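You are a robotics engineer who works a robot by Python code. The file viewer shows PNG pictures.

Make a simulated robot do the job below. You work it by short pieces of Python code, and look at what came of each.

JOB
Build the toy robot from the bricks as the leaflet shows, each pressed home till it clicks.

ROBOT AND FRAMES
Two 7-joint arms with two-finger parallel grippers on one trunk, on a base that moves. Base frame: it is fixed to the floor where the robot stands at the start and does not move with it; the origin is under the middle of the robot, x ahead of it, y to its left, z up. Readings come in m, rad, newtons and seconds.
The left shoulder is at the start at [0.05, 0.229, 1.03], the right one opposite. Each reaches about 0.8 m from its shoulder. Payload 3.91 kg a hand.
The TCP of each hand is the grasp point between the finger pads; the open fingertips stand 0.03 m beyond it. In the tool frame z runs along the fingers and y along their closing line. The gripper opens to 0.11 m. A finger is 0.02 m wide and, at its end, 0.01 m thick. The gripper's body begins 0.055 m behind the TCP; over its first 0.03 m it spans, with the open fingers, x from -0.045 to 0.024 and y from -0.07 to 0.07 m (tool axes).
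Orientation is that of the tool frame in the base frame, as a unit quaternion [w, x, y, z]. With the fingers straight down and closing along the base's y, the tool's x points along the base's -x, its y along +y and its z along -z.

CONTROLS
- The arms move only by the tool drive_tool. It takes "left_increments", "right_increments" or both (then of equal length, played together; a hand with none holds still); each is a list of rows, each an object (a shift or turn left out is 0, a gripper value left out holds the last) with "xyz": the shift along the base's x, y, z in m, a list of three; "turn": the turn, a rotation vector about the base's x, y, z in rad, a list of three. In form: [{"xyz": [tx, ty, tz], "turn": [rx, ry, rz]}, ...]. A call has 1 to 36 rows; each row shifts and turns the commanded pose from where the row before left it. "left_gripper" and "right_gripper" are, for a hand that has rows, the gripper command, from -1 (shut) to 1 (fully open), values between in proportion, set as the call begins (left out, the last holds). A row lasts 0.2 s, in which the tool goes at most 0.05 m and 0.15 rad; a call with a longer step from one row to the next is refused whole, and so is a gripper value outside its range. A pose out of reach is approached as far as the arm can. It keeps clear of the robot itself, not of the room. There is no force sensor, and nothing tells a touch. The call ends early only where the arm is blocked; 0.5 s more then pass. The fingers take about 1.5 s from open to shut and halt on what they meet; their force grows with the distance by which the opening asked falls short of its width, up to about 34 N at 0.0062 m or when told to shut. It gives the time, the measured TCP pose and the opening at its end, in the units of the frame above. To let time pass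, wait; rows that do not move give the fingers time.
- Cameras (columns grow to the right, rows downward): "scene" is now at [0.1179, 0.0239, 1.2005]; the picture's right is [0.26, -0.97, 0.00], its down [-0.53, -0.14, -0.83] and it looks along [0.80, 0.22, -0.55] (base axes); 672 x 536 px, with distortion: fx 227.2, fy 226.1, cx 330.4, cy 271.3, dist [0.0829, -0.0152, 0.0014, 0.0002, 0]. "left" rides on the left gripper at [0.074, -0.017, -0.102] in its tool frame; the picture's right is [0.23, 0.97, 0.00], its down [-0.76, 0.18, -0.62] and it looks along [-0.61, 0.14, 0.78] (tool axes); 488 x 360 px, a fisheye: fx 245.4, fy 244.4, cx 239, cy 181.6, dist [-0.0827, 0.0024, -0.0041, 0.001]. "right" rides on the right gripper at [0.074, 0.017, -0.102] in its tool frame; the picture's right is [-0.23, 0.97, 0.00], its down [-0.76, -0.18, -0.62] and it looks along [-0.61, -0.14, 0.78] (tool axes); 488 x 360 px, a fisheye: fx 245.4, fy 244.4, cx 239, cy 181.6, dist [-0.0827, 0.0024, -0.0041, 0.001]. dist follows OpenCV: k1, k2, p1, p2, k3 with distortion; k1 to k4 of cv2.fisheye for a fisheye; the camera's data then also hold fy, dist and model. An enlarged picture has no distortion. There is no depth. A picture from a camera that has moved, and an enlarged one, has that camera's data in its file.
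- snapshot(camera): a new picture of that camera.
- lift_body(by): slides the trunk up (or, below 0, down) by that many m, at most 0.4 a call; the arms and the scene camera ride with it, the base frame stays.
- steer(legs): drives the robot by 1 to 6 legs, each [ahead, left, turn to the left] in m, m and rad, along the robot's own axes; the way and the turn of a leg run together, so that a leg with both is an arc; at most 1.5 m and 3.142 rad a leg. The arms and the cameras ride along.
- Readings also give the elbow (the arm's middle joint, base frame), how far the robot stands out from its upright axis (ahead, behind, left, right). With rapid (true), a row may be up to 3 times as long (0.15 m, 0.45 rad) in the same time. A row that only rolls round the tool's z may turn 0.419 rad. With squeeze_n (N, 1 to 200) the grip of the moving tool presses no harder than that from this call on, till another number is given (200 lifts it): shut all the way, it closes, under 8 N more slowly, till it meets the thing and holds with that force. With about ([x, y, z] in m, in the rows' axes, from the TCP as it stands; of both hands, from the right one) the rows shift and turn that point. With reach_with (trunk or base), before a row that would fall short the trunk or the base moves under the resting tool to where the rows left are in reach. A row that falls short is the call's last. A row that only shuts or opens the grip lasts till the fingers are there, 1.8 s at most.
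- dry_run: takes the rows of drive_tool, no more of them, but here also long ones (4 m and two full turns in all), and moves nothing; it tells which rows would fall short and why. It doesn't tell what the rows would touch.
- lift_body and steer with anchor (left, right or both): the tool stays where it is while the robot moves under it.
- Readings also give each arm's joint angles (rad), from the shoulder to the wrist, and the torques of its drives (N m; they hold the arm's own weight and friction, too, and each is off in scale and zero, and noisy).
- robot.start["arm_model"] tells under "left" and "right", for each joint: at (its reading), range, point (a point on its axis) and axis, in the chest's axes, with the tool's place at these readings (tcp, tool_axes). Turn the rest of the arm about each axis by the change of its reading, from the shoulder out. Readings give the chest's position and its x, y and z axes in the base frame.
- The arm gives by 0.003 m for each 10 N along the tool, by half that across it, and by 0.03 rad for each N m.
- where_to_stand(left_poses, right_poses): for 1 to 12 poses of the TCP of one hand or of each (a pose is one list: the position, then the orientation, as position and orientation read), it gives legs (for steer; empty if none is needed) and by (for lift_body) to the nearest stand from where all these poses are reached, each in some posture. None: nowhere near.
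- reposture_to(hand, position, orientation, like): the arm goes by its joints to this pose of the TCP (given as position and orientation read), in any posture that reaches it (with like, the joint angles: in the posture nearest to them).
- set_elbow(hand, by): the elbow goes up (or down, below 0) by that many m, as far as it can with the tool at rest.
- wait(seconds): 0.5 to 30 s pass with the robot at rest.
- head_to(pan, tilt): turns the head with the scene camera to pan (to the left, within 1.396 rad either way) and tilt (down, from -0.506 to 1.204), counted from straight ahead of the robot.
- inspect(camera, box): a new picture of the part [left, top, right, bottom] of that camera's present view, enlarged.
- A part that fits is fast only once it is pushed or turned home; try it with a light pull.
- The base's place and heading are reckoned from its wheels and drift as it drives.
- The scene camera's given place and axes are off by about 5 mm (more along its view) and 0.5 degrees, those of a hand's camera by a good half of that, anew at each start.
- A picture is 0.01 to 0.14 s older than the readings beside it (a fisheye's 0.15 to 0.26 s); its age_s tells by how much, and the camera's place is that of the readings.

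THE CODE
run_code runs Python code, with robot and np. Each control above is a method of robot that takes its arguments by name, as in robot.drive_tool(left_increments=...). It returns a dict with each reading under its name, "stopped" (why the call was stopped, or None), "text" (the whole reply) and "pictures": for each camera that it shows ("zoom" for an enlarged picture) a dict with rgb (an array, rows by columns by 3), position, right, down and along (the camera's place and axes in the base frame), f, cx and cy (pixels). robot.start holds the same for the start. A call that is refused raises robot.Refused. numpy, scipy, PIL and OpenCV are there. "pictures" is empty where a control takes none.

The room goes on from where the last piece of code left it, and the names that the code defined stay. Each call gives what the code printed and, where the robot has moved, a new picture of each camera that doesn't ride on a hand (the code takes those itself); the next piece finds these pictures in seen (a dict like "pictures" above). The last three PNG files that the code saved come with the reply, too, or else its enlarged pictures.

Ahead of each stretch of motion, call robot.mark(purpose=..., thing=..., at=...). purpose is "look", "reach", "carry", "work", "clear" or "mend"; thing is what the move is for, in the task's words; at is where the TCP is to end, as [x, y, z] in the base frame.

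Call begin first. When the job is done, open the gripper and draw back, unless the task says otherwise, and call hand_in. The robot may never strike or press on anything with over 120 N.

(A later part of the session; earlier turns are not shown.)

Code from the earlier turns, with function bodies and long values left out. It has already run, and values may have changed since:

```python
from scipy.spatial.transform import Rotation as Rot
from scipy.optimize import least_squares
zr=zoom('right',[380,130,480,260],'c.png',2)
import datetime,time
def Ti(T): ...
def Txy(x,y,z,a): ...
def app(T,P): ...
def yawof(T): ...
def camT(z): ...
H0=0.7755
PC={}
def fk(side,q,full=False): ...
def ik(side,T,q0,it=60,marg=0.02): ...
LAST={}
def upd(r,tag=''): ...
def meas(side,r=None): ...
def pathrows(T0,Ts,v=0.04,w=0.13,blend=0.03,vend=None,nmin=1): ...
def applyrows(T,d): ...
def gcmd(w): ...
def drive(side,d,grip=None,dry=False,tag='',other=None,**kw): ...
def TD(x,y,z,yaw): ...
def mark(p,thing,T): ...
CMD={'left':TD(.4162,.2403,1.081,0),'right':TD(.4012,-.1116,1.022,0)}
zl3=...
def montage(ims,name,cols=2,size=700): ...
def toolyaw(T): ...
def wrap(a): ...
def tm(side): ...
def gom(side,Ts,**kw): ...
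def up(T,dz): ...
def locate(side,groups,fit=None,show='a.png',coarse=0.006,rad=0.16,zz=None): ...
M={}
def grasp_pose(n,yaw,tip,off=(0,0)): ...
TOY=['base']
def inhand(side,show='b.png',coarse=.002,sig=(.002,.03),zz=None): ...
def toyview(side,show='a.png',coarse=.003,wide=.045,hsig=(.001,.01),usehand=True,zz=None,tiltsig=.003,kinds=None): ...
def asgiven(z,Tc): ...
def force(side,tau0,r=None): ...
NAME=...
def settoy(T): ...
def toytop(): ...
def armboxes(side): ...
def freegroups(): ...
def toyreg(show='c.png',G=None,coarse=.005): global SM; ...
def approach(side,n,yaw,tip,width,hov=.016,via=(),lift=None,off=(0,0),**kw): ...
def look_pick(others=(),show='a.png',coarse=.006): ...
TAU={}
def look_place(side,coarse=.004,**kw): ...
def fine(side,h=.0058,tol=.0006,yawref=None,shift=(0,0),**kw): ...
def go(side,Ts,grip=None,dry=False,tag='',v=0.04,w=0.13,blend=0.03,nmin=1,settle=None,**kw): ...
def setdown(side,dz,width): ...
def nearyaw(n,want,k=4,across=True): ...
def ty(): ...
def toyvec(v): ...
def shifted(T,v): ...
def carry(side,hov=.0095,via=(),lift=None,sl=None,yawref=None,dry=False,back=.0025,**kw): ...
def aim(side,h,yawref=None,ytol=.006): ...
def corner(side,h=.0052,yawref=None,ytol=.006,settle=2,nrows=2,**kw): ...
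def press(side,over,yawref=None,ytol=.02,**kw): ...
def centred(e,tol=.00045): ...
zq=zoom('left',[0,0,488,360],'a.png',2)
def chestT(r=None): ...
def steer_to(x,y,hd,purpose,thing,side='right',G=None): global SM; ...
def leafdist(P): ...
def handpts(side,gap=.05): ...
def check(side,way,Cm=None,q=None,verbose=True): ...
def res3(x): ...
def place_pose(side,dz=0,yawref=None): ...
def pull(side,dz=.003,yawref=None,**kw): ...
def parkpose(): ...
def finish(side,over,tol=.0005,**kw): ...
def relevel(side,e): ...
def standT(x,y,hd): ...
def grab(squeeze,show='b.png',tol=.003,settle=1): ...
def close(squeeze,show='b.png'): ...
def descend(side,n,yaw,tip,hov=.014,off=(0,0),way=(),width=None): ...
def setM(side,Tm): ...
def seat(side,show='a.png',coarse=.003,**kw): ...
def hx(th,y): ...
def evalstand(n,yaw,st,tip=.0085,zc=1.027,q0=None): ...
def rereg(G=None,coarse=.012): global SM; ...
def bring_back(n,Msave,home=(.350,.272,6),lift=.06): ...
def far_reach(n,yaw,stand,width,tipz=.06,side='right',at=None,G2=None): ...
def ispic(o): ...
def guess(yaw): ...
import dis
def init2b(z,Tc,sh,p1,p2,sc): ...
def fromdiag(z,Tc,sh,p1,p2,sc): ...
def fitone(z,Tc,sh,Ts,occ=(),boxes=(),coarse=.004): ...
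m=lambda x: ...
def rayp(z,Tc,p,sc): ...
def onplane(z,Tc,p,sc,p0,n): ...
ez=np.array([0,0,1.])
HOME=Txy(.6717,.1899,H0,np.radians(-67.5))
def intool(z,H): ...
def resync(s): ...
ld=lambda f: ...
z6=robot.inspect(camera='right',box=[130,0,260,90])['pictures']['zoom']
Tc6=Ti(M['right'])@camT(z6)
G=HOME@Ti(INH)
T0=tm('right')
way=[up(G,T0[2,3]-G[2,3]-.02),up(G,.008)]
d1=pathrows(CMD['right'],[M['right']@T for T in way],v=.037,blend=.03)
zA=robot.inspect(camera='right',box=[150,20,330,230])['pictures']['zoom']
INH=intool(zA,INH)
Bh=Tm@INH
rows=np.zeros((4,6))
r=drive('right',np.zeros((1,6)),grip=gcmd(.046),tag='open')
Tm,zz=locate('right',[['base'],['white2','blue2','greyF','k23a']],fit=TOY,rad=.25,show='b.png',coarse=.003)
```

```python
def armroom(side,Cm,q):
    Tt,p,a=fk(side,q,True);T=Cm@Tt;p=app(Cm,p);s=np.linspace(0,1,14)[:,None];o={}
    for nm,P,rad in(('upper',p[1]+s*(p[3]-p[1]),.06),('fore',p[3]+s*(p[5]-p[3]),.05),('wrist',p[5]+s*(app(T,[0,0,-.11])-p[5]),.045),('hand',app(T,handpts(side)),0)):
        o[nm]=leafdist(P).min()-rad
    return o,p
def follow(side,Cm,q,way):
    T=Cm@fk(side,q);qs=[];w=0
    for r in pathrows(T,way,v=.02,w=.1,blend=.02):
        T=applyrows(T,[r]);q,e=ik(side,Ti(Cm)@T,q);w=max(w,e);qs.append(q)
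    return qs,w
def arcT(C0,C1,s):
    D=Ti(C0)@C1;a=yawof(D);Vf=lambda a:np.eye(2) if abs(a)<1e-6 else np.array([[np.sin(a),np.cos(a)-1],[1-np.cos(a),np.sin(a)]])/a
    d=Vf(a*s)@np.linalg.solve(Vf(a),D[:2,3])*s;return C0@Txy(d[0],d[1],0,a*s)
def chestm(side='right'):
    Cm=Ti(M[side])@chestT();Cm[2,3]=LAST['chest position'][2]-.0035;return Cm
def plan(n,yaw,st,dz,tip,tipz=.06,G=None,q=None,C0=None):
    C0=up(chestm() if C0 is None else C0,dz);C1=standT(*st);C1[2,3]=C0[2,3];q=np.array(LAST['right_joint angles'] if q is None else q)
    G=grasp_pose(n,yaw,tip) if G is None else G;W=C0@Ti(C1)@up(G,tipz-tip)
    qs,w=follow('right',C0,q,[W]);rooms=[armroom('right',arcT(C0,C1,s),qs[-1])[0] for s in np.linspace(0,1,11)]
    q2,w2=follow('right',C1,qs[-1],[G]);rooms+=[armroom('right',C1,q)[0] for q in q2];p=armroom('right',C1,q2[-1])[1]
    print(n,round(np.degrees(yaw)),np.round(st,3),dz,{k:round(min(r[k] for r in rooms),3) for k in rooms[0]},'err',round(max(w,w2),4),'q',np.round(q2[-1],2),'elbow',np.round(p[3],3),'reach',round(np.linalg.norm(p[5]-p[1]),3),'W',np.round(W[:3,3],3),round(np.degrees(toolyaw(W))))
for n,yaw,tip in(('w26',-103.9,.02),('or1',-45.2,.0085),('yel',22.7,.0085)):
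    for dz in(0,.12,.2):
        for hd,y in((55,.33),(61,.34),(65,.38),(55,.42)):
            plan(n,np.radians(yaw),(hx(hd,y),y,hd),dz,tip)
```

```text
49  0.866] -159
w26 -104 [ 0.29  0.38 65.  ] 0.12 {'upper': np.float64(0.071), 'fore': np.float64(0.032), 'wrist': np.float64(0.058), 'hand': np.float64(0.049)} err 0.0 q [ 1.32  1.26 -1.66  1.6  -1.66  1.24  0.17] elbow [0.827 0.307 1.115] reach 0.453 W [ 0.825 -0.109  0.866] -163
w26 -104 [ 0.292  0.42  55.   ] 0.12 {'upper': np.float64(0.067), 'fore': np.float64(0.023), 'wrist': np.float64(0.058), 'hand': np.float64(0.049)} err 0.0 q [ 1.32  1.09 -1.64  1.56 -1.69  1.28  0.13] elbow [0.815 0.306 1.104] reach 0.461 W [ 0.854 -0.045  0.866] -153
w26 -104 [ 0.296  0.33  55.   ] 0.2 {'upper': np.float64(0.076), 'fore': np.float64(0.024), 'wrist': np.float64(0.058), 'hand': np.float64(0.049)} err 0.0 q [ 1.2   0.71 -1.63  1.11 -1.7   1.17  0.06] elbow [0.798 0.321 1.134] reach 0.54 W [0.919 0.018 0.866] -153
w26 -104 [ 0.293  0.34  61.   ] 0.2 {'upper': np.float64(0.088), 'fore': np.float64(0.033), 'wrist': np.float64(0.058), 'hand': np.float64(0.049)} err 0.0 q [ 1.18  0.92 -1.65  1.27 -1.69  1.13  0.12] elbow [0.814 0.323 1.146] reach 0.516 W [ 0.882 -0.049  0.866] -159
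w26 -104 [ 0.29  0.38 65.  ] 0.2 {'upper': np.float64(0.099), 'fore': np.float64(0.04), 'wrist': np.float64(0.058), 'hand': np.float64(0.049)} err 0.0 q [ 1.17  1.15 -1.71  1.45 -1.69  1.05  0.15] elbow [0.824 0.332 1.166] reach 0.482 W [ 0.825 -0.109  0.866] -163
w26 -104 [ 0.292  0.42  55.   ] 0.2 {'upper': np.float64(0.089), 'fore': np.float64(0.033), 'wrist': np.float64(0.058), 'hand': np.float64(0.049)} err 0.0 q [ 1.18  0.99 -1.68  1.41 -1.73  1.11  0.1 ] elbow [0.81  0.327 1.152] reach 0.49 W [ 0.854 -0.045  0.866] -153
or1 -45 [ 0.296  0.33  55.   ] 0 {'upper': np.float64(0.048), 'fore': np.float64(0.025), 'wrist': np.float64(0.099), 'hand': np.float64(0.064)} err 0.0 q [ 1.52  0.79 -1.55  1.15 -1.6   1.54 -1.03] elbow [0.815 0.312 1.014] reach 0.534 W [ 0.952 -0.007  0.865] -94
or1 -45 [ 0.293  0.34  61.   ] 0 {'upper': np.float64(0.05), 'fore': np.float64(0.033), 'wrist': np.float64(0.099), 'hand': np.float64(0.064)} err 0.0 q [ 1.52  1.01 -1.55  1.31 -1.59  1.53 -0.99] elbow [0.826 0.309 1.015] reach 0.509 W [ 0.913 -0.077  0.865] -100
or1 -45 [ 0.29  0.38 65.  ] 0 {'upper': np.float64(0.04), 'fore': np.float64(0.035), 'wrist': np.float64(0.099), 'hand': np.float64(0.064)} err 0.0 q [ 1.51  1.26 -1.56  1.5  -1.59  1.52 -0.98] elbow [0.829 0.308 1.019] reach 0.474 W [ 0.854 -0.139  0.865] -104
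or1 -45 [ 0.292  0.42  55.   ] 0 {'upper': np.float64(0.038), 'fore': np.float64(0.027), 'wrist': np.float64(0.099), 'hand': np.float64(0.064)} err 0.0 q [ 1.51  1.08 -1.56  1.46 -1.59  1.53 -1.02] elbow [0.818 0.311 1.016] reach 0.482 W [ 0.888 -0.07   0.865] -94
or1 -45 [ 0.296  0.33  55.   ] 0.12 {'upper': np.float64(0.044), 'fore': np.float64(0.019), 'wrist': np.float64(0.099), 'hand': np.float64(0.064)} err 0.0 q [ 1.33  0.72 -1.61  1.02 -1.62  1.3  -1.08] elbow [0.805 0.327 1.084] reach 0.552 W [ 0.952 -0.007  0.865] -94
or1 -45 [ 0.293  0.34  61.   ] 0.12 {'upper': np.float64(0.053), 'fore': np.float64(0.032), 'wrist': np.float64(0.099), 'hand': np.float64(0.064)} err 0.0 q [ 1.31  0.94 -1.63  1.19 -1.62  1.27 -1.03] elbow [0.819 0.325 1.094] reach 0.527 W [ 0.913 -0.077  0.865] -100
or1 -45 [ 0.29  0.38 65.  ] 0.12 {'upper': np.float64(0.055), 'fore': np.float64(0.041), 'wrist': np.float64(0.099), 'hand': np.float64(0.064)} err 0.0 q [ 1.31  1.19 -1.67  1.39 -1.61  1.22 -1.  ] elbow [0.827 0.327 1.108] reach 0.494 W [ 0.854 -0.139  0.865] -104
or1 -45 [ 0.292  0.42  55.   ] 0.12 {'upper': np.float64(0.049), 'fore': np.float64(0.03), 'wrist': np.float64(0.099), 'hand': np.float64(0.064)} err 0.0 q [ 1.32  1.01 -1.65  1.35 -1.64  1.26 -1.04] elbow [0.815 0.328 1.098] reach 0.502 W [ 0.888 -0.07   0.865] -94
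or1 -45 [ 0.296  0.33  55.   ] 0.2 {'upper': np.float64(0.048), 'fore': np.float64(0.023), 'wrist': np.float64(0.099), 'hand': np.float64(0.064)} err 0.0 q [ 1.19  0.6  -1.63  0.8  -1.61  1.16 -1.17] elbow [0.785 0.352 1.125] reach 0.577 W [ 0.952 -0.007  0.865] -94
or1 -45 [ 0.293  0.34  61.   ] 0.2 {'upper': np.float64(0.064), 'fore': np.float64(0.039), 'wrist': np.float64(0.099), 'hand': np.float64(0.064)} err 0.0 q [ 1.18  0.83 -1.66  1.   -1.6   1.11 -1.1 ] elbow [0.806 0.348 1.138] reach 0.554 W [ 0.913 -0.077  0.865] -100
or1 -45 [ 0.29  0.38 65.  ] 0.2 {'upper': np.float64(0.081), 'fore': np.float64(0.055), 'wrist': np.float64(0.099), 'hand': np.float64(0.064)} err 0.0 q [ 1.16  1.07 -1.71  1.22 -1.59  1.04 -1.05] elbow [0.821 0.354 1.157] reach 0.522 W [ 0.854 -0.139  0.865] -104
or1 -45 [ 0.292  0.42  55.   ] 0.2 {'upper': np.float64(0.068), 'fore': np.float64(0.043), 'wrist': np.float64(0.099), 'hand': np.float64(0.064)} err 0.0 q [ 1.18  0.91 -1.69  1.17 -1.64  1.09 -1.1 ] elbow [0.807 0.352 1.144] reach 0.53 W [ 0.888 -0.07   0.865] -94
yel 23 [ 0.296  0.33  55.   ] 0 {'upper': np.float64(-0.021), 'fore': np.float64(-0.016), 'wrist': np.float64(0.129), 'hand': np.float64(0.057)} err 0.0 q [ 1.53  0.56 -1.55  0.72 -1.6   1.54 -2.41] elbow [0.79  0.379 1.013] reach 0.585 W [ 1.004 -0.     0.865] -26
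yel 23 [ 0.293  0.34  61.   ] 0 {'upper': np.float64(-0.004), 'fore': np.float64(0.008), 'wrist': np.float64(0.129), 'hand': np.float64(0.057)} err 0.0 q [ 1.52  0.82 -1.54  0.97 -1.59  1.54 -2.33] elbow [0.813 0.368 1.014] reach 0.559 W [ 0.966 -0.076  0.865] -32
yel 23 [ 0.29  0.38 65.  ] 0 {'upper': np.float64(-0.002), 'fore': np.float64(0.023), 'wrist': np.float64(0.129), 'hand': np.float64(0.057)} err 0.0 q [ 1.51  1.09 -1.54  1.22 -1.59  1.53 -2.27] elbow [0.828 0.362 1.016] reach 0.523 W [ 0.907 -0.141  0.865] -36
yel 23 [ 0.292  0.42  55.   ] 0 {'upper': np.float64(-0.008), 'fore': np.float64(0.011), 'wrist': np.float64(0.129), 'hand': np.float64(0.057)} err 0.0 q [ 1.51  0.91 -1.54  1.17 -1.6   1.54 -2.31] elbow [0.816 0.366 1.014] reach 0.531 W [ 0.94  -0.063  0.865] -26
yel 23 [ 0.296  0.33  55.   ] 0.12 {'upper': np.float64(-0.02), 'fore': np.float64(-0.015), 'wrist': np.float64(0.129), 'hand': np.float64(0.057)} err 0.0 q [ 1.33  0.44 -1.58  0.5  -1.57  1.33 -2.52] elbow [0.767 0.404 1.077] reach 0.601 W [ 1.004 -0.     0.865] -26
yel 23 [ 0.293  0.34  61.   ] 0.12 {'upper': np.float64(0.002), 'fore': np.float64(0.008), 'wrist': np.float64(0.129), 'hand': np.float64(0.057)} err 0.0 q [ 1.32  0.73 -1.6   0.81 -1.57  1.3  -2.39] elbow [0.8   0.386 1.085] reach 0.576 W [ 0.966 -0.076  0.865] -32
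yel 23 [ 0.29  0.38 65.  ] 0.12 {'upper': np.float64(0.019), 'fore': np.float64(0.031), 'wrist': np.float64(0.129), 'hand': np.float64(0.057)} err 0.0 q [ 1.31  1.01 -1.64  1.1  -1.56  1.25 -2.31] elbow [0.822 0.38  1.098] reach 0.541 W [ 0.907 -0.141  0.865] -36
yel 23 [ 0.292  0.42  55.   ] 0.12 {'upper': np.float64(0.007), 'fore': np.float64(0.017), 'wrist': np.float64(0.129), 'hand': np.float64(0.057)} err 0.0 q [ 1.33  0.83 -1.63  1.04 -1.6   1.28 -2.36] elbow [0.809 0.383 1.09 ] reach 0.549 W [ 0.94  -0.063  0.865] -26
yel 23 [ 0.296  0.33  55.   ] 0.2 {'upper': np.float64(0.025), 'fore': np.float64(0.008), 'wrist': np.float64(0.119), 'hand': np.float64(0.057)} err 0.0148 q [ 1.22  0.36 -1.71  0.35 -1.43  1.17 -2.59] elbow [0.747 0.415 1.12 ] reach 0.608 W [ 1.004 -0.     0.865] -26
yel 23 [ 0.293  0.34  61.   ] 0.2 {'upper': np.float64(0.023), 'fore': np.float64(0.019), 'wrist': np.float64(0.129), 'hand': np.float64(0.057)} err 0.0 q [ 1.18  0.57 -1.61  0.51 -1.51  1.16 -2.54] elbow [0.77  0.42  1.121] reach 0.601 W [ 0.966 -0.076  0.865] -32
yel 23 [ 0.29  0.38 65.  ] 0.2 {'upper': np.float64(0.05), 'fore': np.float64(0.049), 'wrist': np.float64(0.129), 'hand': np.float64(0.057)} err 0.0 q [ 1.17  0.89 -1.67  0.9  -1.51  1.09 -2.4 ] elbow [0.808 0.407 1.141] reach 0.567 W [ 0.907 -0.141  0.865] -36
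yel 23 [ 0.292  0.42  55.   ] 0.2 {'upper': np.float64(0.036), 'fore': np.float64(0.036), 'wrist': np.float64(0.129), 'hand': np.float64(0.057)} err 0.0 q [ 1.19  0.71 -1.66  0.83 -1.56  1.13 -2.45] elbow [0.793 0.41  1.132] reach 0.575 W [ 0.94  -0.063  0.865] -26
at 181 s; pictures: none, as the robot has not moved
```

```python
z7=robot.inspect(camera='left',box=[20,0,220,110])['pictures']['zoom']
g=lambda im:(255*(im/255.)**.6).astype(np.uint8)
montage([g(z7['rgb']),g(zq['rgb']),g(zl3['rgb']),g(zr['rgb'])],'a.png',cols=2,size=900)
print(LAST['stands out'],LAST['trunk travel left (down, up)'],LAST['chest position']);print(robot.start['text'][:3000])
dis.dis(hx)
```

```text
[0.376, 0.295, 0.602, 0.442] [-0.251, 0.252] [0.3451, 0.2723, 1.0286]
time_s: 0.0
left_position: [0.415, 0.2397, 1.08]
left_orientation: [0.0, 0.0, 1.0, 0.001]
left_finger_gap: 0.1102
left_joint angles: [2.056, 0.843, -1.44, 1.676, -1.166, 2.011, -2.196]
left_joint torques: [11.02, -2.1, 5.83, -1.94, 0.01, 0.06, -0.09]
left_elbow: [0.2435, 0.4465, 1.1323]
right_position: [0.402, -0.1115, 1.0233]
right_orientation: [0.0, 0.001, 1.0, 0.0]
right_finger_gap: 0.1101
right_joint angles: [1.765, 0.545, -1.215, 1.791, -1.29, 1.97, -1.806]
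right_joint torques: [12.48, 0.07, 5.9, -0.93, 0.09, 0.01, 0.09]
right_elbow: [0.3186, -0.374, 1.0892]
trunk travel left (down, up): [-0.25, 0.253]
robot x, y, heading: [-0.0018, 0.0006, -0.001]
stands out: [0.464, 0.295, 0.513, 0.44]
chest position: [0.0004, -0.0009, 1.0297]
chest axes: [[1.0, 0.0, 0.0], [0.0, 1.0, 0.0], [0.0, 0.0, 1.0]]
head pan, tilt: [0.264, 0.585]
  1           RESUME                   0

  2           LOAD_GLOBAL              0 (np)
              LOAD_ATTR                3 (radians + NULL|self)
              LOAD_FAST                0 (th)
              LOAD_CONST               1 (3)
              BINARY_OP               10 (-)
              CALL                     1
              STORE_FAST               2 (t)
              LOAD_GLOBAL              5 (max + NULL)
              LOAD_CONST               2 (0.161)
              LOAD_GLOBAL              0 (np)
              LOAD_ATTR                7 (sin + NULL|self)
              LOAD_GLOBAL              0 (np)
              LOAD_ATTR                3 (radians + NULL|self)
              LOAD_CONST               3 (60)
              CALL                     1
              LOAD_FAST                2 (t)
              BINARY_OP               10 (-)
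              CALL                     1
              LOAD_CONST               2 (0.161)
              BINARY_OP                5 (*)
              LOAD_GLOBAL              0 (np)
              LOAD_ATTR                7 (sin + NULL|self)
              LOAD_FAST                2 (t)
              LOAD_GLOBAL              0 (np)
              LOAD_ATTR                3 (radians + NULL|self)
              LOAD_CONST               4 (15)
              CALL                     1
              BINARY_OP               10 (-)
              CALL                     1
              LOAD_CONST               5 (0.235)
              BINARY_OP                5 (*)
              BINARY_OP                0 (+)
              LOAD_GLOBAL              0 (np)
              LOAD_ATTR                7 (sin + NULL|self)
              LOAD_GLOBAL              0 (np)
              LOAD_ATTR                3 (radians + NULL|self)
              LOAD_CONST               6 (45)
              CALL                     1
              CALL                     1
              BINARY_OP               11 (/)
              CALL                     2
              STORE_FAST               3 (h)

  3           LOAD_CONST               7 (0.531)
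              LOAD_CONST               8 (0.0525)
              LOAD_FAST                1 (y)
              LOAD_CONST               9 (0.274)
              BINARY_OP               10 (-)
              BINARY_OP                5 (*)
              BINARY_OP               10 (-)
              LOAD_FAST                3 (h)
              BINARY_OP               10 (-)
              RETURN_VALUE
at 181 s; pictures: a.png
```

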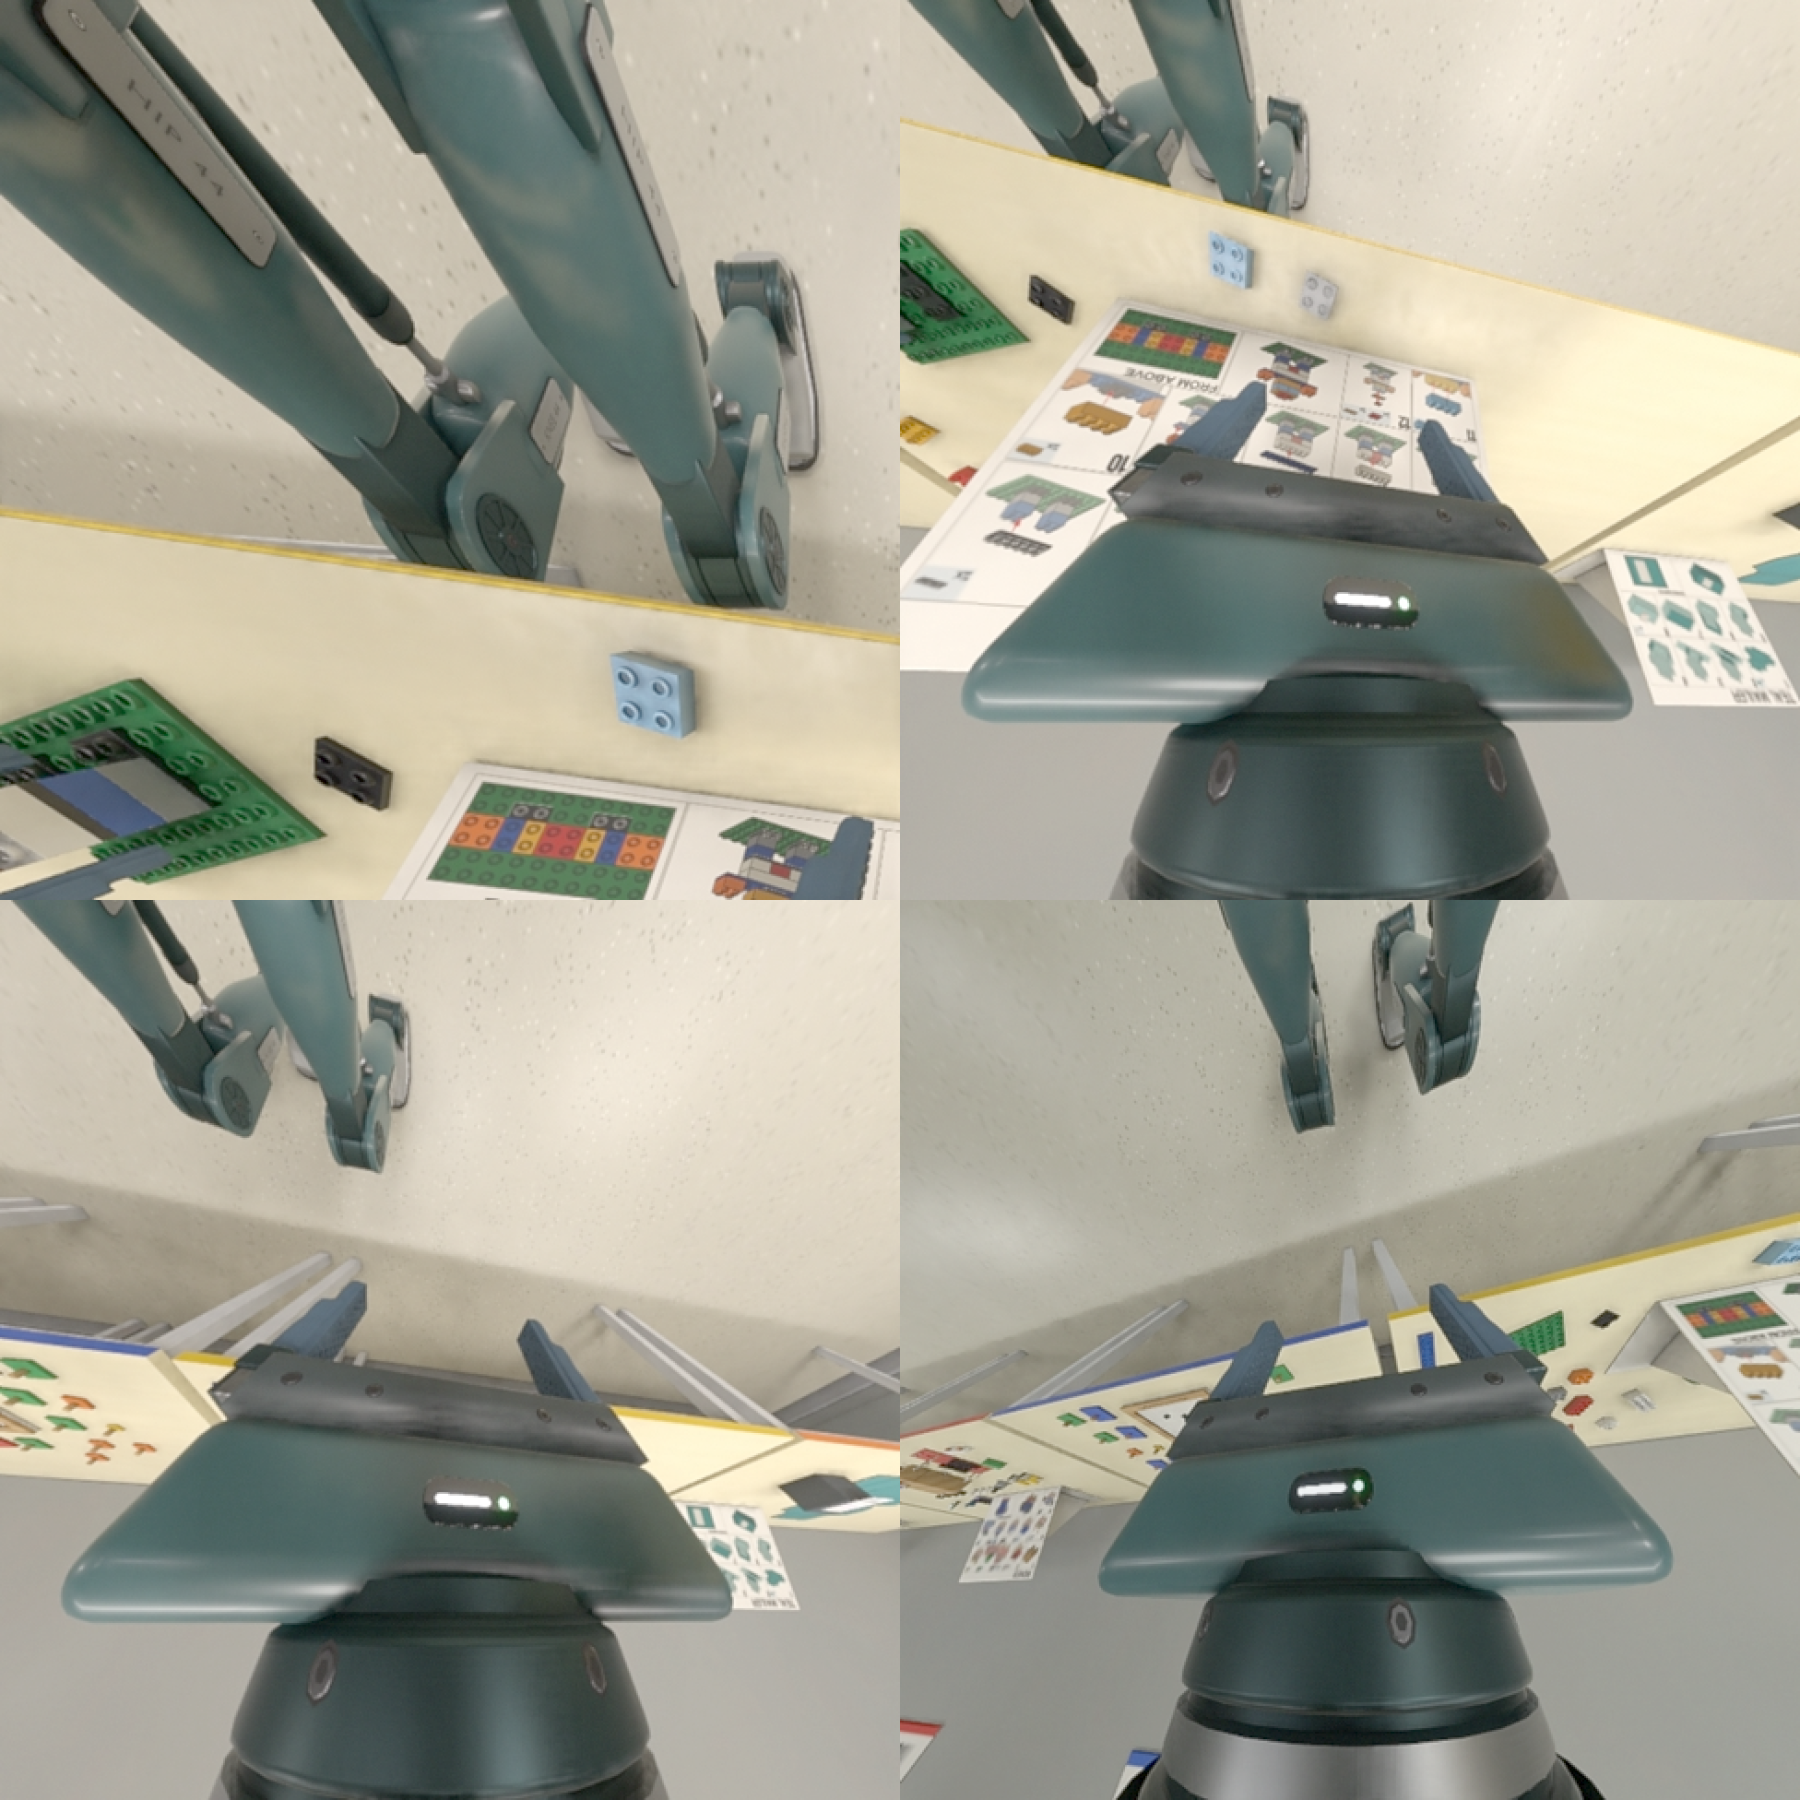

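```python
def wts(side,Ts):
    ps=[list(map(float,T[:3,3]))+list(map(float,np.roll(Rot.from_matrix(T[:3,:3]).as_quat(),1))) for T in Ts]
    r=robot.where_to_stand(**{side+'_poses':ps});C=chestT()
    if r.get('legs') is None: print(r['text'][:300]);return None
    for l in r['legs']:
        a=l[2];V=np.eye(2) if abs(a)<1e-6 else np.array([[np.sin(a),np.cos(a)-1],[1-np.cos(a),np.sin(a)]])/a
        d=V@np.array(l[:2]);C=C@Txy(d[0],d[1],0,a)
    Cm=Ti(M['right'])@C;hd=np.degrees(yawof(Cm));print('stand',np.round(Cm[:2,3],3),round(hd,1),'by',r.get('by'),'hx',round(hx(hd,Cm[1,3]),3),'|',r['text'][:200].replace('\n',' '));return r
for x,y,z in((1.0,.3,1.2),(1.05,.3,1.1),(1.08,.3,1.05),(1.09,.1,1.05),(1.0,.7,1.1),(1.05,.6,1.1),(1.08,.6,1.05)):
    print(x,y,z,end=' ');wts('right',[TD(x,y,z,0)])
```

```text
1.0 0.3 1.2 stand [0.34  0.351] 96.2 by 0.1 hx 0.326 | legs: [[0.0, 0.075, 0.0], [0.0, 0.0, 1.571]] by: 0.1
1.05 0.3 1.1 stand [0.34  0.351] 96.2 by 0.1 hx 0.326 | legs: [[0.0, 0.075, 0.0], [0.0, 0.0, 1.571]] by: 0.1
1.08 0.3 1.05 stand [0.34  0.351] 96.2 by 0.1 hx 0.326 | legs: [[0.0, 0.075, 0.0], [0.0, 0.0, 1.571]] by: 0.1
1.09 0.1 1.05 legs: None
by: None
1.0 0.7 1.1 stand [0.324 0.5  ] 96.2 by 0.1 hx 0.318 | legs: [[0.0, 0.225, 0.0], [0.0, 0.0, 1.571]] by: 0.1
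1.05 0.6 1.1 stand [0.332 0.426] 96.2 by 0.1 hx 0.322 | legs: [[0.0, 0.15, 0.0], [0.0, 0.0, 1.571]] by: 0.1
1.08 0.6 1.05 stand [0.332 0.426] 96.2 by 0.1 hx 0.322 | legs: [[0.0, 0.15, 0.0], [0.0, 0.0, 1.571]] by: 0.1
at 181 s; pictures: scene
```

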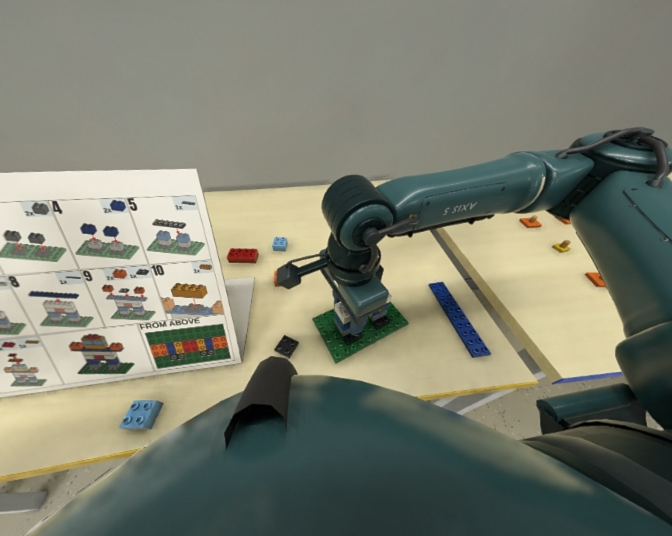

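```python
for x,y,z in((1.0,.3,1.35),(1.05,.3,1.3),(.95,.3,1.4),(1.07,.3,1.2),(1.05,.6,1.3),(1.0,.5,1.35),(.9,.4,1.45),(.85,.1,1.42),(.8,.05,1.45),(.9,.1,1.4),(.95,.1,1.35)):
    print(x,y,z,end=' ');wts('right',[TD(x,y,z,0)])
for x,y,z in((.9,.3,1.3),(.85,.3,1.35),(.92,.3,1.2)):
    print('both',x,y,z,end=' ')
    Ts=[TD(x,y-.2,z,0),TD(x,y+.25,z,0)];ps=[list(map(float,T[:3,3]))+[0,0,1,0] for T in Ts]
    print(robot.where_to_stand(right_poses=[ps[0]],left_poses=[ps[1]])['text'])
```

```text
1.0 0.3 1.35 legs: None
by: None
1.05 0.3 1.3 legs: None
by: None
0.95 0.3 1.4 stand [0.282 0.194] 96.2 by 0.2 hx 0.335 | legs: [[-0.075, -0.075, 0.0], [0.0, 0.0, 1.571]] by: 0.2
1.07 0.3 1.2 legs: None
by: None
1.05 0.6 1.3 legs: None
by: None
1.0 0.5 1.35 legs: None
by: None
0.9 0.4 1.45 stand [0.274 0.269] 96.2 by 0.2 hx 0.331 | legs: [[-0.075, 0.0, 0.0], [0.0, 0.0, 1.571]] by: 0.2
0.85 0.1 1.42 stand [0.348 0.277] 6.2 by 0.2 hx 0.37 | legs: [] by: 0.2
0.8 0.05 1.45 stand [0.348 0.277] 6.2 by 0.2 hx 0.37 | legs: [] by: 0.2
0.9 0.1 1.4 stand [0.274 0.269] 36.2 by 0.2 hx 0.325 | legs: [[-0.075, 0.0, 0.0], [0.0, 0.0, 0.524]] by: 0.2
0.95 0.1 1.35 legs: None
by: None
both 0.9 0.3 1.3 legs: None
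by: None
both 0.85 0.3 1.35 legs: []
by: 0.2
both 0.92 0.3 1.2 legs: []
by: 0.2
at 181 s; pictures: scene
```

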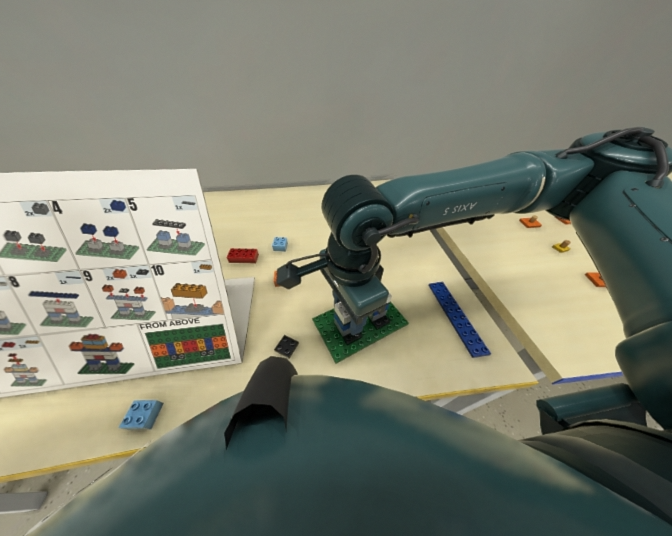

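```python
def pin(i,j,k,by):
    """is the planner's grid stand (i,j steps of 0.075; k steps of 30 deg) free with this trunk change?"""
    C=chestT()@Txy(i*.075,j*.075,0,np.radians(30*k));C[2,3]=LAST['chest position'][2]+by;out={}
    for s,sg in(('left',1),('right',-1)):
        ps=[]
        for q in([1.57,0,0,.25,0,0,0],[1.57,1.57,0,.25,0,0,0],[2.8,.3,0,.25,0,0,0]):
            T=C@fk(s,np.array(q));ps.append(list(map(float,T[:3,3]))+list(map(float,np.roll(Rot.from_matrix(T[:3,:3]).as_quat(),1))))
        out[s+'_poses']=ps
    r=robot.where_to_stand(**out);Cm=Ti(M['right'])@C;dist=(.531-.0525*(Cm[1,3]-.274)-Cm[0,3])
    return round(dist,3),r.get('legs'),r.get('by')
t0=time.time()
for a in((-2,1,2,.2),(-1,1,2,.2),(0,1,2,.2),(0,1,0,.2),(-1,1,2,.1),(0,1,2,.1)):
    print(a,pin(*a),round(time.time()-t0,1))
```

```text
(-2, 1, 2, 0.2) (np.float64(0.337), None, None) 0.4
(-1, 1, 2, 0.2) (np.float64(0.262), None, None) 0.7
(0, 1, 2, 0.2) (np.float64(0.187), None, None) 1.0
(0, 1, 0, 0.2) (np.float64(0.187), None, None) 1.3
(-1, 1, 2, 0.1) (np.float64(0.262), None, None) 1.6
(0, 1, 2, 0.1) (np.float64(0.187), None, None) 1.8
at 181 s; pictures: scene
```

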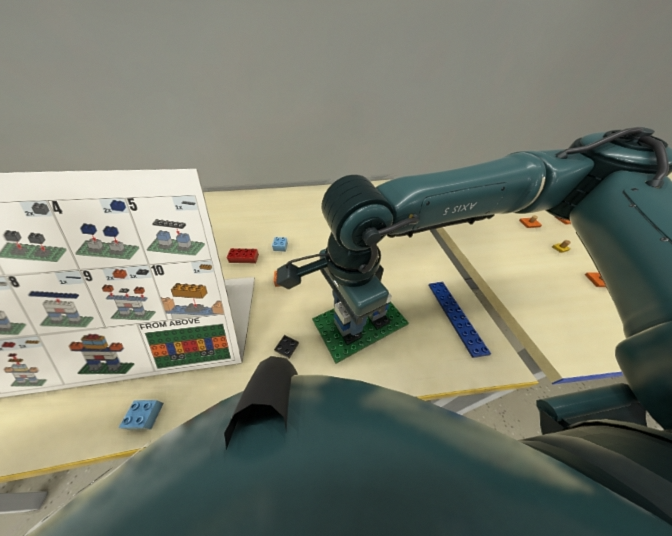

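```python
def pin(i,j,k,by,e=.7):
    C=chestT()@Txy(i*.075,j*.075,0,np.radians(30*k));C[2,3]=LAST['chest position'][2]+by;out={}
    for s,sg in(('left',1),('right',-1)):
        ps=[]
        for q in([1.57,-.1,0,e,0,0,0],[1.57,1.3,0,e,0,0,0],[2.5,.3,0,e,0,0,0]):
            T=C@fk(s,np.array(q));ps.append(list(map(float,T[:3,3]))+list(map(float,np.roll(Rot.from_matrix(T[:3,:3]).as_quat(),1))))
        out[s+'_poses']=ps
    r=robot.where_to_stand(**out);Cm=Ti(M['right'])@C;dist=(.531-.0525*(Cm[1,3]-.274)-Cm[0,3])
    return round(float(dist),3),r.get('legs'),r.get('by')
for a in((-3,0,0,0),(-2,1,2,.2),(-1,1,2,.2),(0,1,2,.2),(0,1,0,.2),(-1,1,2,.1),(0,1,2,.1),(0,1,2,0)):
    print(a,pin(*a))
```

```text
(-3, 0, 0, 0) (0.408, [], 0.2)
(-2, 1, 2, 0.2) (0.337, [[-0.075, 0.225, 0.0], [0.0, 0.0, 1.047]], 0.2)
(-1, 1, 2, 0.2) (0.262, None, None)
(0, 1, 2, 0.2) (0.187, None, None)
(0, 1, 0, 0.2) (0.187, None, None)
(-1, 1, 2, 0.1) (0.262, None, None)
(0, 1, 2, 0.1) (0.187, None, None)
(0, 1, 2, 0) (0.187, None, None)
at 181 s; pictures: scene
```

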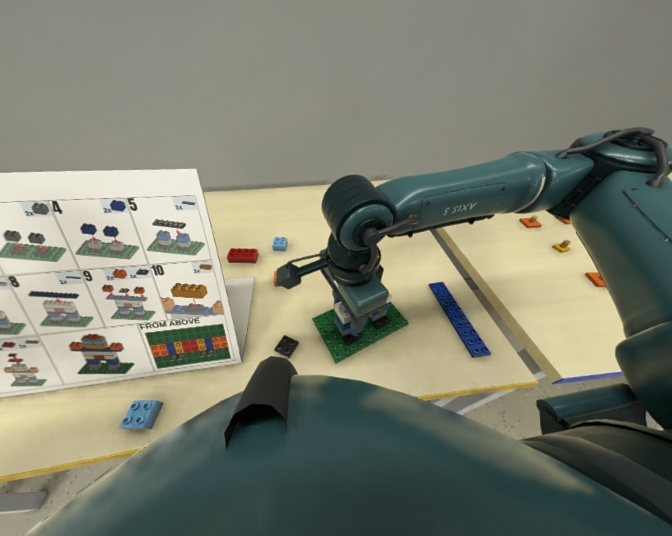

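```python
def swivel(side,q,dz):
    q=np.array(q,float);T=fk(side,q);z0=fk(side,q,True)[1][3][2]
    def f(x):
        Tt,p,a=fk(side,x,True);return np.r_[(Tt[:3,3]-T[:3,3])*10,Rot.from_matrix(Tt[:3,:3]@T[:3,:3].T).as_rotvec(),p[3][2]-z0-dz]
    return least_squares(f,q).x
def plan(n,yaw,st,dz,tip,tipz=.06,G=None,q=None,C0=None,eb=0):
    C0=up(chestm() if C0 is None else C0,dz);C1=standT(*st);C1[2,3]=C0[2,3];q=np.array(LAST['right_joint angles'] if q is None else q)
    if eb: q=swivel('right',q,eb)
    G=grasp_pose(n,yaw,tip) if G is None else G;W=C0@Ti(C1)@up(G,tipz-tip)
    qs,w=follow('right',C0,q,[W]);rooms=[armroom('right',arcT(C0,C1,s),qs[-1])[0] for s in np.linspace(0,1,11)]
    q2,w2=follow('right',C1,qs[-1],[G]);rooms+=[armroom('right',C1,q)[0] for q in q2];p=armroom('right',C1,q2[-1])[1]
    print(n,round(np.degrees(yaw)),np.round(st,3),dz,eb,[round(float(min(r[k] for r in rooms)),3) for k in rooms[0]],'err',round(max(w,w2),4),'q',np.round(q2[-1],2),'elbow',np.round(p[3],3),'reach',round(np.linalg.norm(p[5]-p[1]),3),'W',np.round(W[:2,3],2))
for n,yaw,tip in(('w26',-103.9,.02),('or1',-45.2,.0085),('yel',22.7,.0085)):
    for eb in(0,.07,.14):
        for hd,y in((65,.36),(65,.41),(75,.36),(75,.40)):
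            plan(n,np.radians(yaw),(hx(hd,y),y,hd),.1,tip,eb=eb)
```

```text
w26 -104 [ 0.291  0.36  65.   ] 0.1 0 [0.068, 0.029, 0.058, 0.049] err 0.0 q [ 1.36  1.21 -1.64  1.57 -1.65  1.3   0.18] elbow [0.829 0.301 1.097] reach 0.459 W [ 0.84 -0.1 ]
w26 -104 [ 0.289  0.41  65.   ] 0.1 0 [0.061, 0.027, 0.058, 0.049] err 0.0 q [ 1.36  1.37 -1.67  1.7  -1.66  1.27  0.16] elbow [0.823 0.305 1.106] reach 0.433 W [ 0.8  -0.13]
w26 -104 [ 0.295  0.36  75.   ] 0.1 0 [0.065, 0.037, 0.058, 0.049] err 0.0 q [ 1.36  1.51 -1.7   1.72 -1.64  1.24  0.21] elbow [0.837 0.306 1.114] reach 0.428 W [ 0.77 -0.17]
w26 -104 [ 0.293  0.4   75.   ] 0.1 0 [0.06, 0.034, 0.058, 0.049] err 0.0 q [ 1.37  1.63 -1.74  1.81 -1.65  1.21  0.17] elbow [0.828 0.31  1.122] reach 0.409 W [ 0.73 -0.19]
w26 -104 [ 0.291  0.36  65.   ] 0.1 0.07 [0.077, 0.037, 0.058, 0.049] err 0.0 q [ 1.68  1.18 -2.06  1.57 -1.53  1.18  0.18] elbow [0.831 0.313 1.13 ] reach 0.459 W [ 0.84 -0.1 ]
w26 -104 [ 0.289  0.41  65.   ] 0.1 0.07 [0.068, 0.034, 0.058, 0.049] err 0.0 q [ 1.72  1.34 -2.1   1.7  -1.59  1.19  0.16] elbow [0.825 0.313 1.128] reach 0.433 W [ 0.8  -0.13]
w26 -104 [ 0.295  0.36  75.   ] 0.1 0.07 [0.068, 0.039, 0.058, 0.049] err 0.0 q [ 1.77  1.5  -2.13  1.72 -1.61  1.21  0.21] elbow [0.837 0.309 1.122] reach 0.428 W [ 0.77 -0.17]
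w26 -104 [ 0.293  0.4   75.   ] 0.1 0.07 [0.058, 0.032, 0.058, 0.049] err 0.0 q [ 1.81  1.64 -2.15  1.81 -1.67  1.25  0.17] elbow [0.827 0.307 1.113] reach 0.409 W [ 0.73 -0.19]
w26 -104 [ 0.291  0.36  65.   ] 0.1 0.14 [0.09, 0.041, 0.058, 0.049] err 0.0 q [ 1.97  1.07 -2.51  1.57 -1.34  1.    0.16] elbow [0.826 0.336 1.173] reach 0.459 W [ 0.84 -0.1 ]
w26 -104 [ 0.289  0.41  65.   ] 0.1 0.14 [0.08, 0.04, 0.058, 0.049] err 0.0 q [ 2.06  1.25 -2.55  1.7  -1.47  1.06  0.16] elbow [0.825 0.329 1.162] reach 0.433 W [ 0.8  -0.13]
w26 -104 [ 0.295  0.36  75.   ] 0.1 0.14 [0.072, 0.041, 0.058, 0.049] err 0.0 q [ 2.14  1.46 -2.55  1.72 -1.57  1.16  0.21] elbow [0.838 0.314 1.135] reach 0.428 W [ 0.77 -0.17]
w26 -104 [ 0.293  0.4   75.   ] 0.1 0.14 [0.053, 0.025, 0.058, 0.049] err 0.0 q [ 2.25  1.68 -2.55  1.81 -1.71  1.3   0.16] elbow [0.824 0.303 1.098] reach 0.409 W [ 0.73 -0.19]
or1 -45 [ 0.291  0.36  65.   ] 0.1 0 [0.051, 0.037, 0.099, 0.064] err 0.0 q [ 1.34  1.15 -1.64  1.36 -1.61  1.28 -0.99] elbow [0.829 0.321 1.091] reach 0.499 W [ 0.87 -0.13]
or1 -45 [ 0.289  0.41  65.   ] 0.1 0 [0.046, 0.037, 0.099, 0.064] err 0.0 q [ 1.34  1.3  -1.67  1.5  -1.61  1.25 -1.01] elbow [0.825 0.325 1.1  ] reach 0.474 W [ 0.83 -0.16]
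or1 -45 [ 0.295  0.36  75.   ] 0.1 0 [0.052, 0.048, 0.099, 0.064] err 0.0 q [ 1.35  1.44 -1.71  1.52 -1.58  1.21 -0.96] elbow [0.839 0.325 1.109] reach 0.469 W [ 0.79 -0.21]
or1 -45 [ 0.293  0.4   75.   ] 0.1 0 [0.047, 0.046, 0.099, 0.064] err 0.0 q [ 1.36  1.56 -1.74  1.61 -1.59  1.19 -0.99] elbow [0.832 0.33  1.117] reach 0.451 W [ 0.75 -0.23]
or1 -45 [ 0.291  0.36  65.   ] 0.1 0.07 [0.06, 0.047, 0.099, 0.064] err 0.0 q [ 1.61  1.12 -2.03  1.36 -1.46  1.16 -1.  ] elbow [0.83  0.332 1.122] reach 0.499 W [ 0.87 -0.13]
or1 -45 [ 0.289  0.41  65.   ] 0.1 0.07 [0.055, 0.046, 0.099, 0.064] err 0.0 q [ 1.66  1.27 -2.08  1.5  -1.51  1.15 -1.01] elbow [0.827 0.335 1.125] reach 0.474 W [ 0.83 -0.16]
or1 -45 [ 0.295  0.36  75.   ] 0.1 0.07 [0.056, 0.053, 0.099, 0.064] err 0.0 q [ 1.71  1.43 -2.13  1.52 -1.53  1.16 -0.96] elbow [0.839 0.33  1.123] reach 0.469 W [ 0.79 -0.21]
or1 -45 [ 0.293  0.4   75.   ] 0.1 0.07 [0.048, 0.047, 0.099, 0.064] err 0.0 q [ 1.77  1.56 -2.16  1.61 -1.59  1.18 -0.99] elbow [0.832 0.33  1.118] reach 0.451 W [ 0.75 -0.23]
or1 -45 [ 0.291  0.36  65.   ] 0.1 0.14 [0.073, 0.057, 0.099, 0.064] err 0.0 q [ 1.84  1.03 -2.41  1.36 -1.27  1.02 -1.03] elbow [0.826 0.351 1.156] reach 0.499 W [ 0.87 -0.13]
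or1 -45 [ 0.289  0.41  65.   ] 0.1 0.14 [0.068, 0.057, 0.099, 0.064] err 0.0 q [ 1.95  1.18 -2.5   1.5  -1.36  1.02 -1.03] elbow [0.826 0.353 1.158] reach 0.474 W [ 0.83 -0.16]
or1 -45 [ 0.295  0.36  75.   ] 0.1 0.14 [0.064, 0.06, 0.099, 0.064] err 0.0 q [ 2.05  1.37 -2.55  1.52 -1.44  1.08 -0.97] elbow [0.839 0.341 1.144] reach 0.469 W [ 0.79 -0.21]
or1 -45 [ 0.293  0.4   75.   ] 0.1 0.14 [0.048, 0.047, 0.099, 0.064] err 0.0 q [ 2.15  1.55 -2.55  1.61 -1.58  1.17 -0.99] elbow [0.832 0.331 1.12 ] reach 0.451 W [ 0.75 -0.23]
yel 23 [ 0.291  0.36  65.   ] 0.1 0 [0.009, 0.022, 0.129, 0.057] err 0.0 q [ 1.35  0.97 -1.62  1.06 -1.57  1.31 -2.31] elbow [0.82  0.375 1.082] reach 0.547 W [ 0.92 -0.13]
yel 23 [ 0.289  0.41  65.   ] 0.1 0 [0.011, 0.031, 0.129, 0.057] err 0.0 q [ 1.34  1.13 -1.64  1.24 -1.57  1.28 -2.29] elbow [0.826 0.376 1.09 ] reach 0.52 W [ 0.88 -0.16]
yel 23 [ 0.295  0.36  75.   ] 0.1 0 [0.02, 0.044, 0.129, 0.057] err 0.0 q [ 1.34  1.28 -1.67  1.26 -1.54  1.25 -2.25] elbow [0.838 0.374 1.099] reach 0.516 W [ 0.84 -0.22]
yel 23 [ 0.293  0.4   75.   ] 0.1 0 [0.02, 0.048, 0.129, 0.057] err 0.0 q [ 1.35  1.4  -1.7   1.38 -1.54  1.22 -2.26] elbow [0.837 0.377 1.107] reach 0.496 W [ 0.81 -0.24]
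yel 23 [ 0.291  0.36  65.   ] 0.1 0.07 [0.024, 0.038, 0.129, 0.057] err 0.0 q [ 1.53  0.94 -1.95  1.06 -1.38  1.2  -2.32] elbow [0.821 0.385 1.109] reach 0.547 W [ 0.92 -0.13]
yel 23 [ 0.289  0.41  65.   ] 0.1 0.07 [0.028, 0.047, 0.129, 0.057] err 0.0 q [ 1.58  1.1  -2.01  1.24 -1.42  1.17 -2.3 ] elbow [0.827 0.386 1.118] reach 0.52 W [ 0.88 -0.16]
yel 23 [ 0.295  0.36  75.   ] 0.1 0.07 [0.033, 0.056, 0.129, 0.057] err 0.0 q [ 1.62  1.26 -2.06  1.26 -1.41  1.16 -2.26] elbow [0.838 0.383 1.122] reach 0.516 W [ 0.84 -0.22]
yel 23 [ 0.293  0.4   75.   ] 0.1 0.07 [0.03, 0.057, 0.129, 0.057] err 0.0 q [ 1.68  1.38 -2.11  1.38 -1.46  1.16 -2.26] elbow [0.838 0.384 1.123] reach 0.496 W [ 0.81 -0.24]
yel 23 [ 0.291  0.36  65.   ] 0.1 0.14 [0.039, 0.051, 0.129, 0.057] err 0.0 q [ 1.67  0.89 -2.25  1.06 -1.19  1.1  -2.35] elbow [0.817 0.398 1.134] reach 0.547 W [ 0.92 -0.13]
yel 23 [ 0.289  0.41  65.   ] 0.1 0.14 [0.046, 0.061, 0.129, 0.057] err 0.0 q [ 1.77  1.04 -2.34  1.24 -1.25  1.06 -2.33] elbow [0.824 0.401 1.146] reach 0.52 W [ 0.88 -0.16]
yel 23 [ 0.295  0.36  75.   ] 0.1 0.14 [0.048, 0.068, 0.129, 0.057] err 0.0 q [ 1.87  1.19 -2.44  1.26 -1.25  1.05 -2.29] elbow [0.835 0.398 1.148] reach 0.516 W [ 0.84 -0.22]
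yel 23 [ 0.293  0.4   75.   ] 0.1 0.14 [0.046, 0.069, 0.129, 0.057] err 0.0 q [ 2.    1.32 -2.54  1.38 -1.34  1.06 -2.28] elbow [0.837 0.397 1.147] reach 0.496 W [ 0.81 -0.24]
at 181 s; pictures: none, as the robot has not moved
```

```python
def lift(by,purpose,thing,side='right'):
    mark(purpose,thing,up(CMD[side],by));old={s:meas(s) for s in CMD};z0=LAST['chest position'][2]
    r=robot.lift_body(by=by);upd(r,'lift_body')
    for s in CMD: CMD[s]=up(CMD[s],by)
    print('lift_body t',r['time_s'],'chest',r['chest position'],'stopped',r['stopped'],[np.round((meas(s)[:3,3]-CMD[s][:3,3])*1e3,1) for s in CMD],'gaps',r['left_finger_gap'],r['right_finger_gap'],r['stands out'])
lift(.1,'clear',NAME['base'])
ST=(.295,.36,75);yw=nearyaw('w26',np.radians(-104),2);print(np.degrees(yw))
G=grasp_pose('w26',yw,.085);Cm=Ti(M['right'])@chestT();W=Cm@Ti(standT(*ST))@G;print(W,np.degrees(toolyaw(W)))
T0=tm('right');mid=TD(.76,.05,T0[2,3],(toolyaw(T0)+wrap(toolyaw(W)-toolyaw(T0))*.5))
gom('right',[mid,W],dry=True,blend=.1,settle=0)
```

```text
lift_body t 182.7 chest [0.345, 0.2721, 1.1302] stopped None [array([-1.1,  0.2, -0.8]), array([ 1. ,  2.4, -1.1])] gaps 0.0403 0.046 [0.376, 0.295, 0.602, 0.442]
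-103.9376134003149
[[ 0.992   0.1263  0.      0.768 ]
 [ 0.1263 -0.992   0.     -0.1743]
 [ 0.      0.     -1.      0.8869]
 [ 0.      0.      0.      1.    ]] -172.74474321847057
dry 16 every row is in reach
at 183 s; pictures: scene
```

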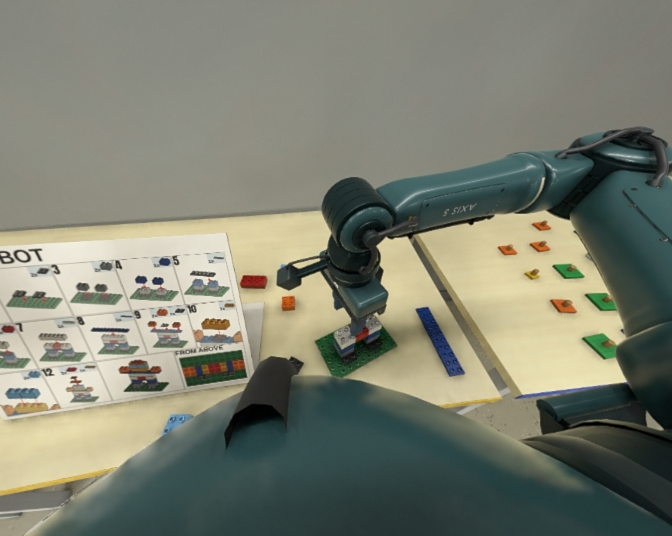

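```python
mark('reach',NAME['w26'],M['right']@grasp_pose('w26',yw,.02))
gom('right',[mid,W],grip=gcmd(.0293),tag='stretch',blend=.1,settle=0)
def freegroups():
    G=[['or2'],['lb1','red24'],['b210']]
    G=[[n for n in g if n not in TOY and not PC[n].get('held')] for g in G];return [g for g in G if g]
z=toyreg(show='a.png');print(PC['base']['T'][:3,3],np.degrees(yawof(PC['base']['T'])))
```

```text
stretch t 186.3 cmd [ 0.7627 -0.1808  0.8905] meas-cmd mm [ 0.7  1.7 -1. ] mrad [3.2 3.9 2.4] gap 0.0295
scenereg [3.59 0.34 0.59] [ 0.5  4.5 -4.6] 2132 0.49 0.74
toy moved [-0.2   1.6  -9.83] 3322 0.69
[0.6743 0.1929 0.7755] -67.67974839792711
at 186 s; pictures: scene, a.png
```

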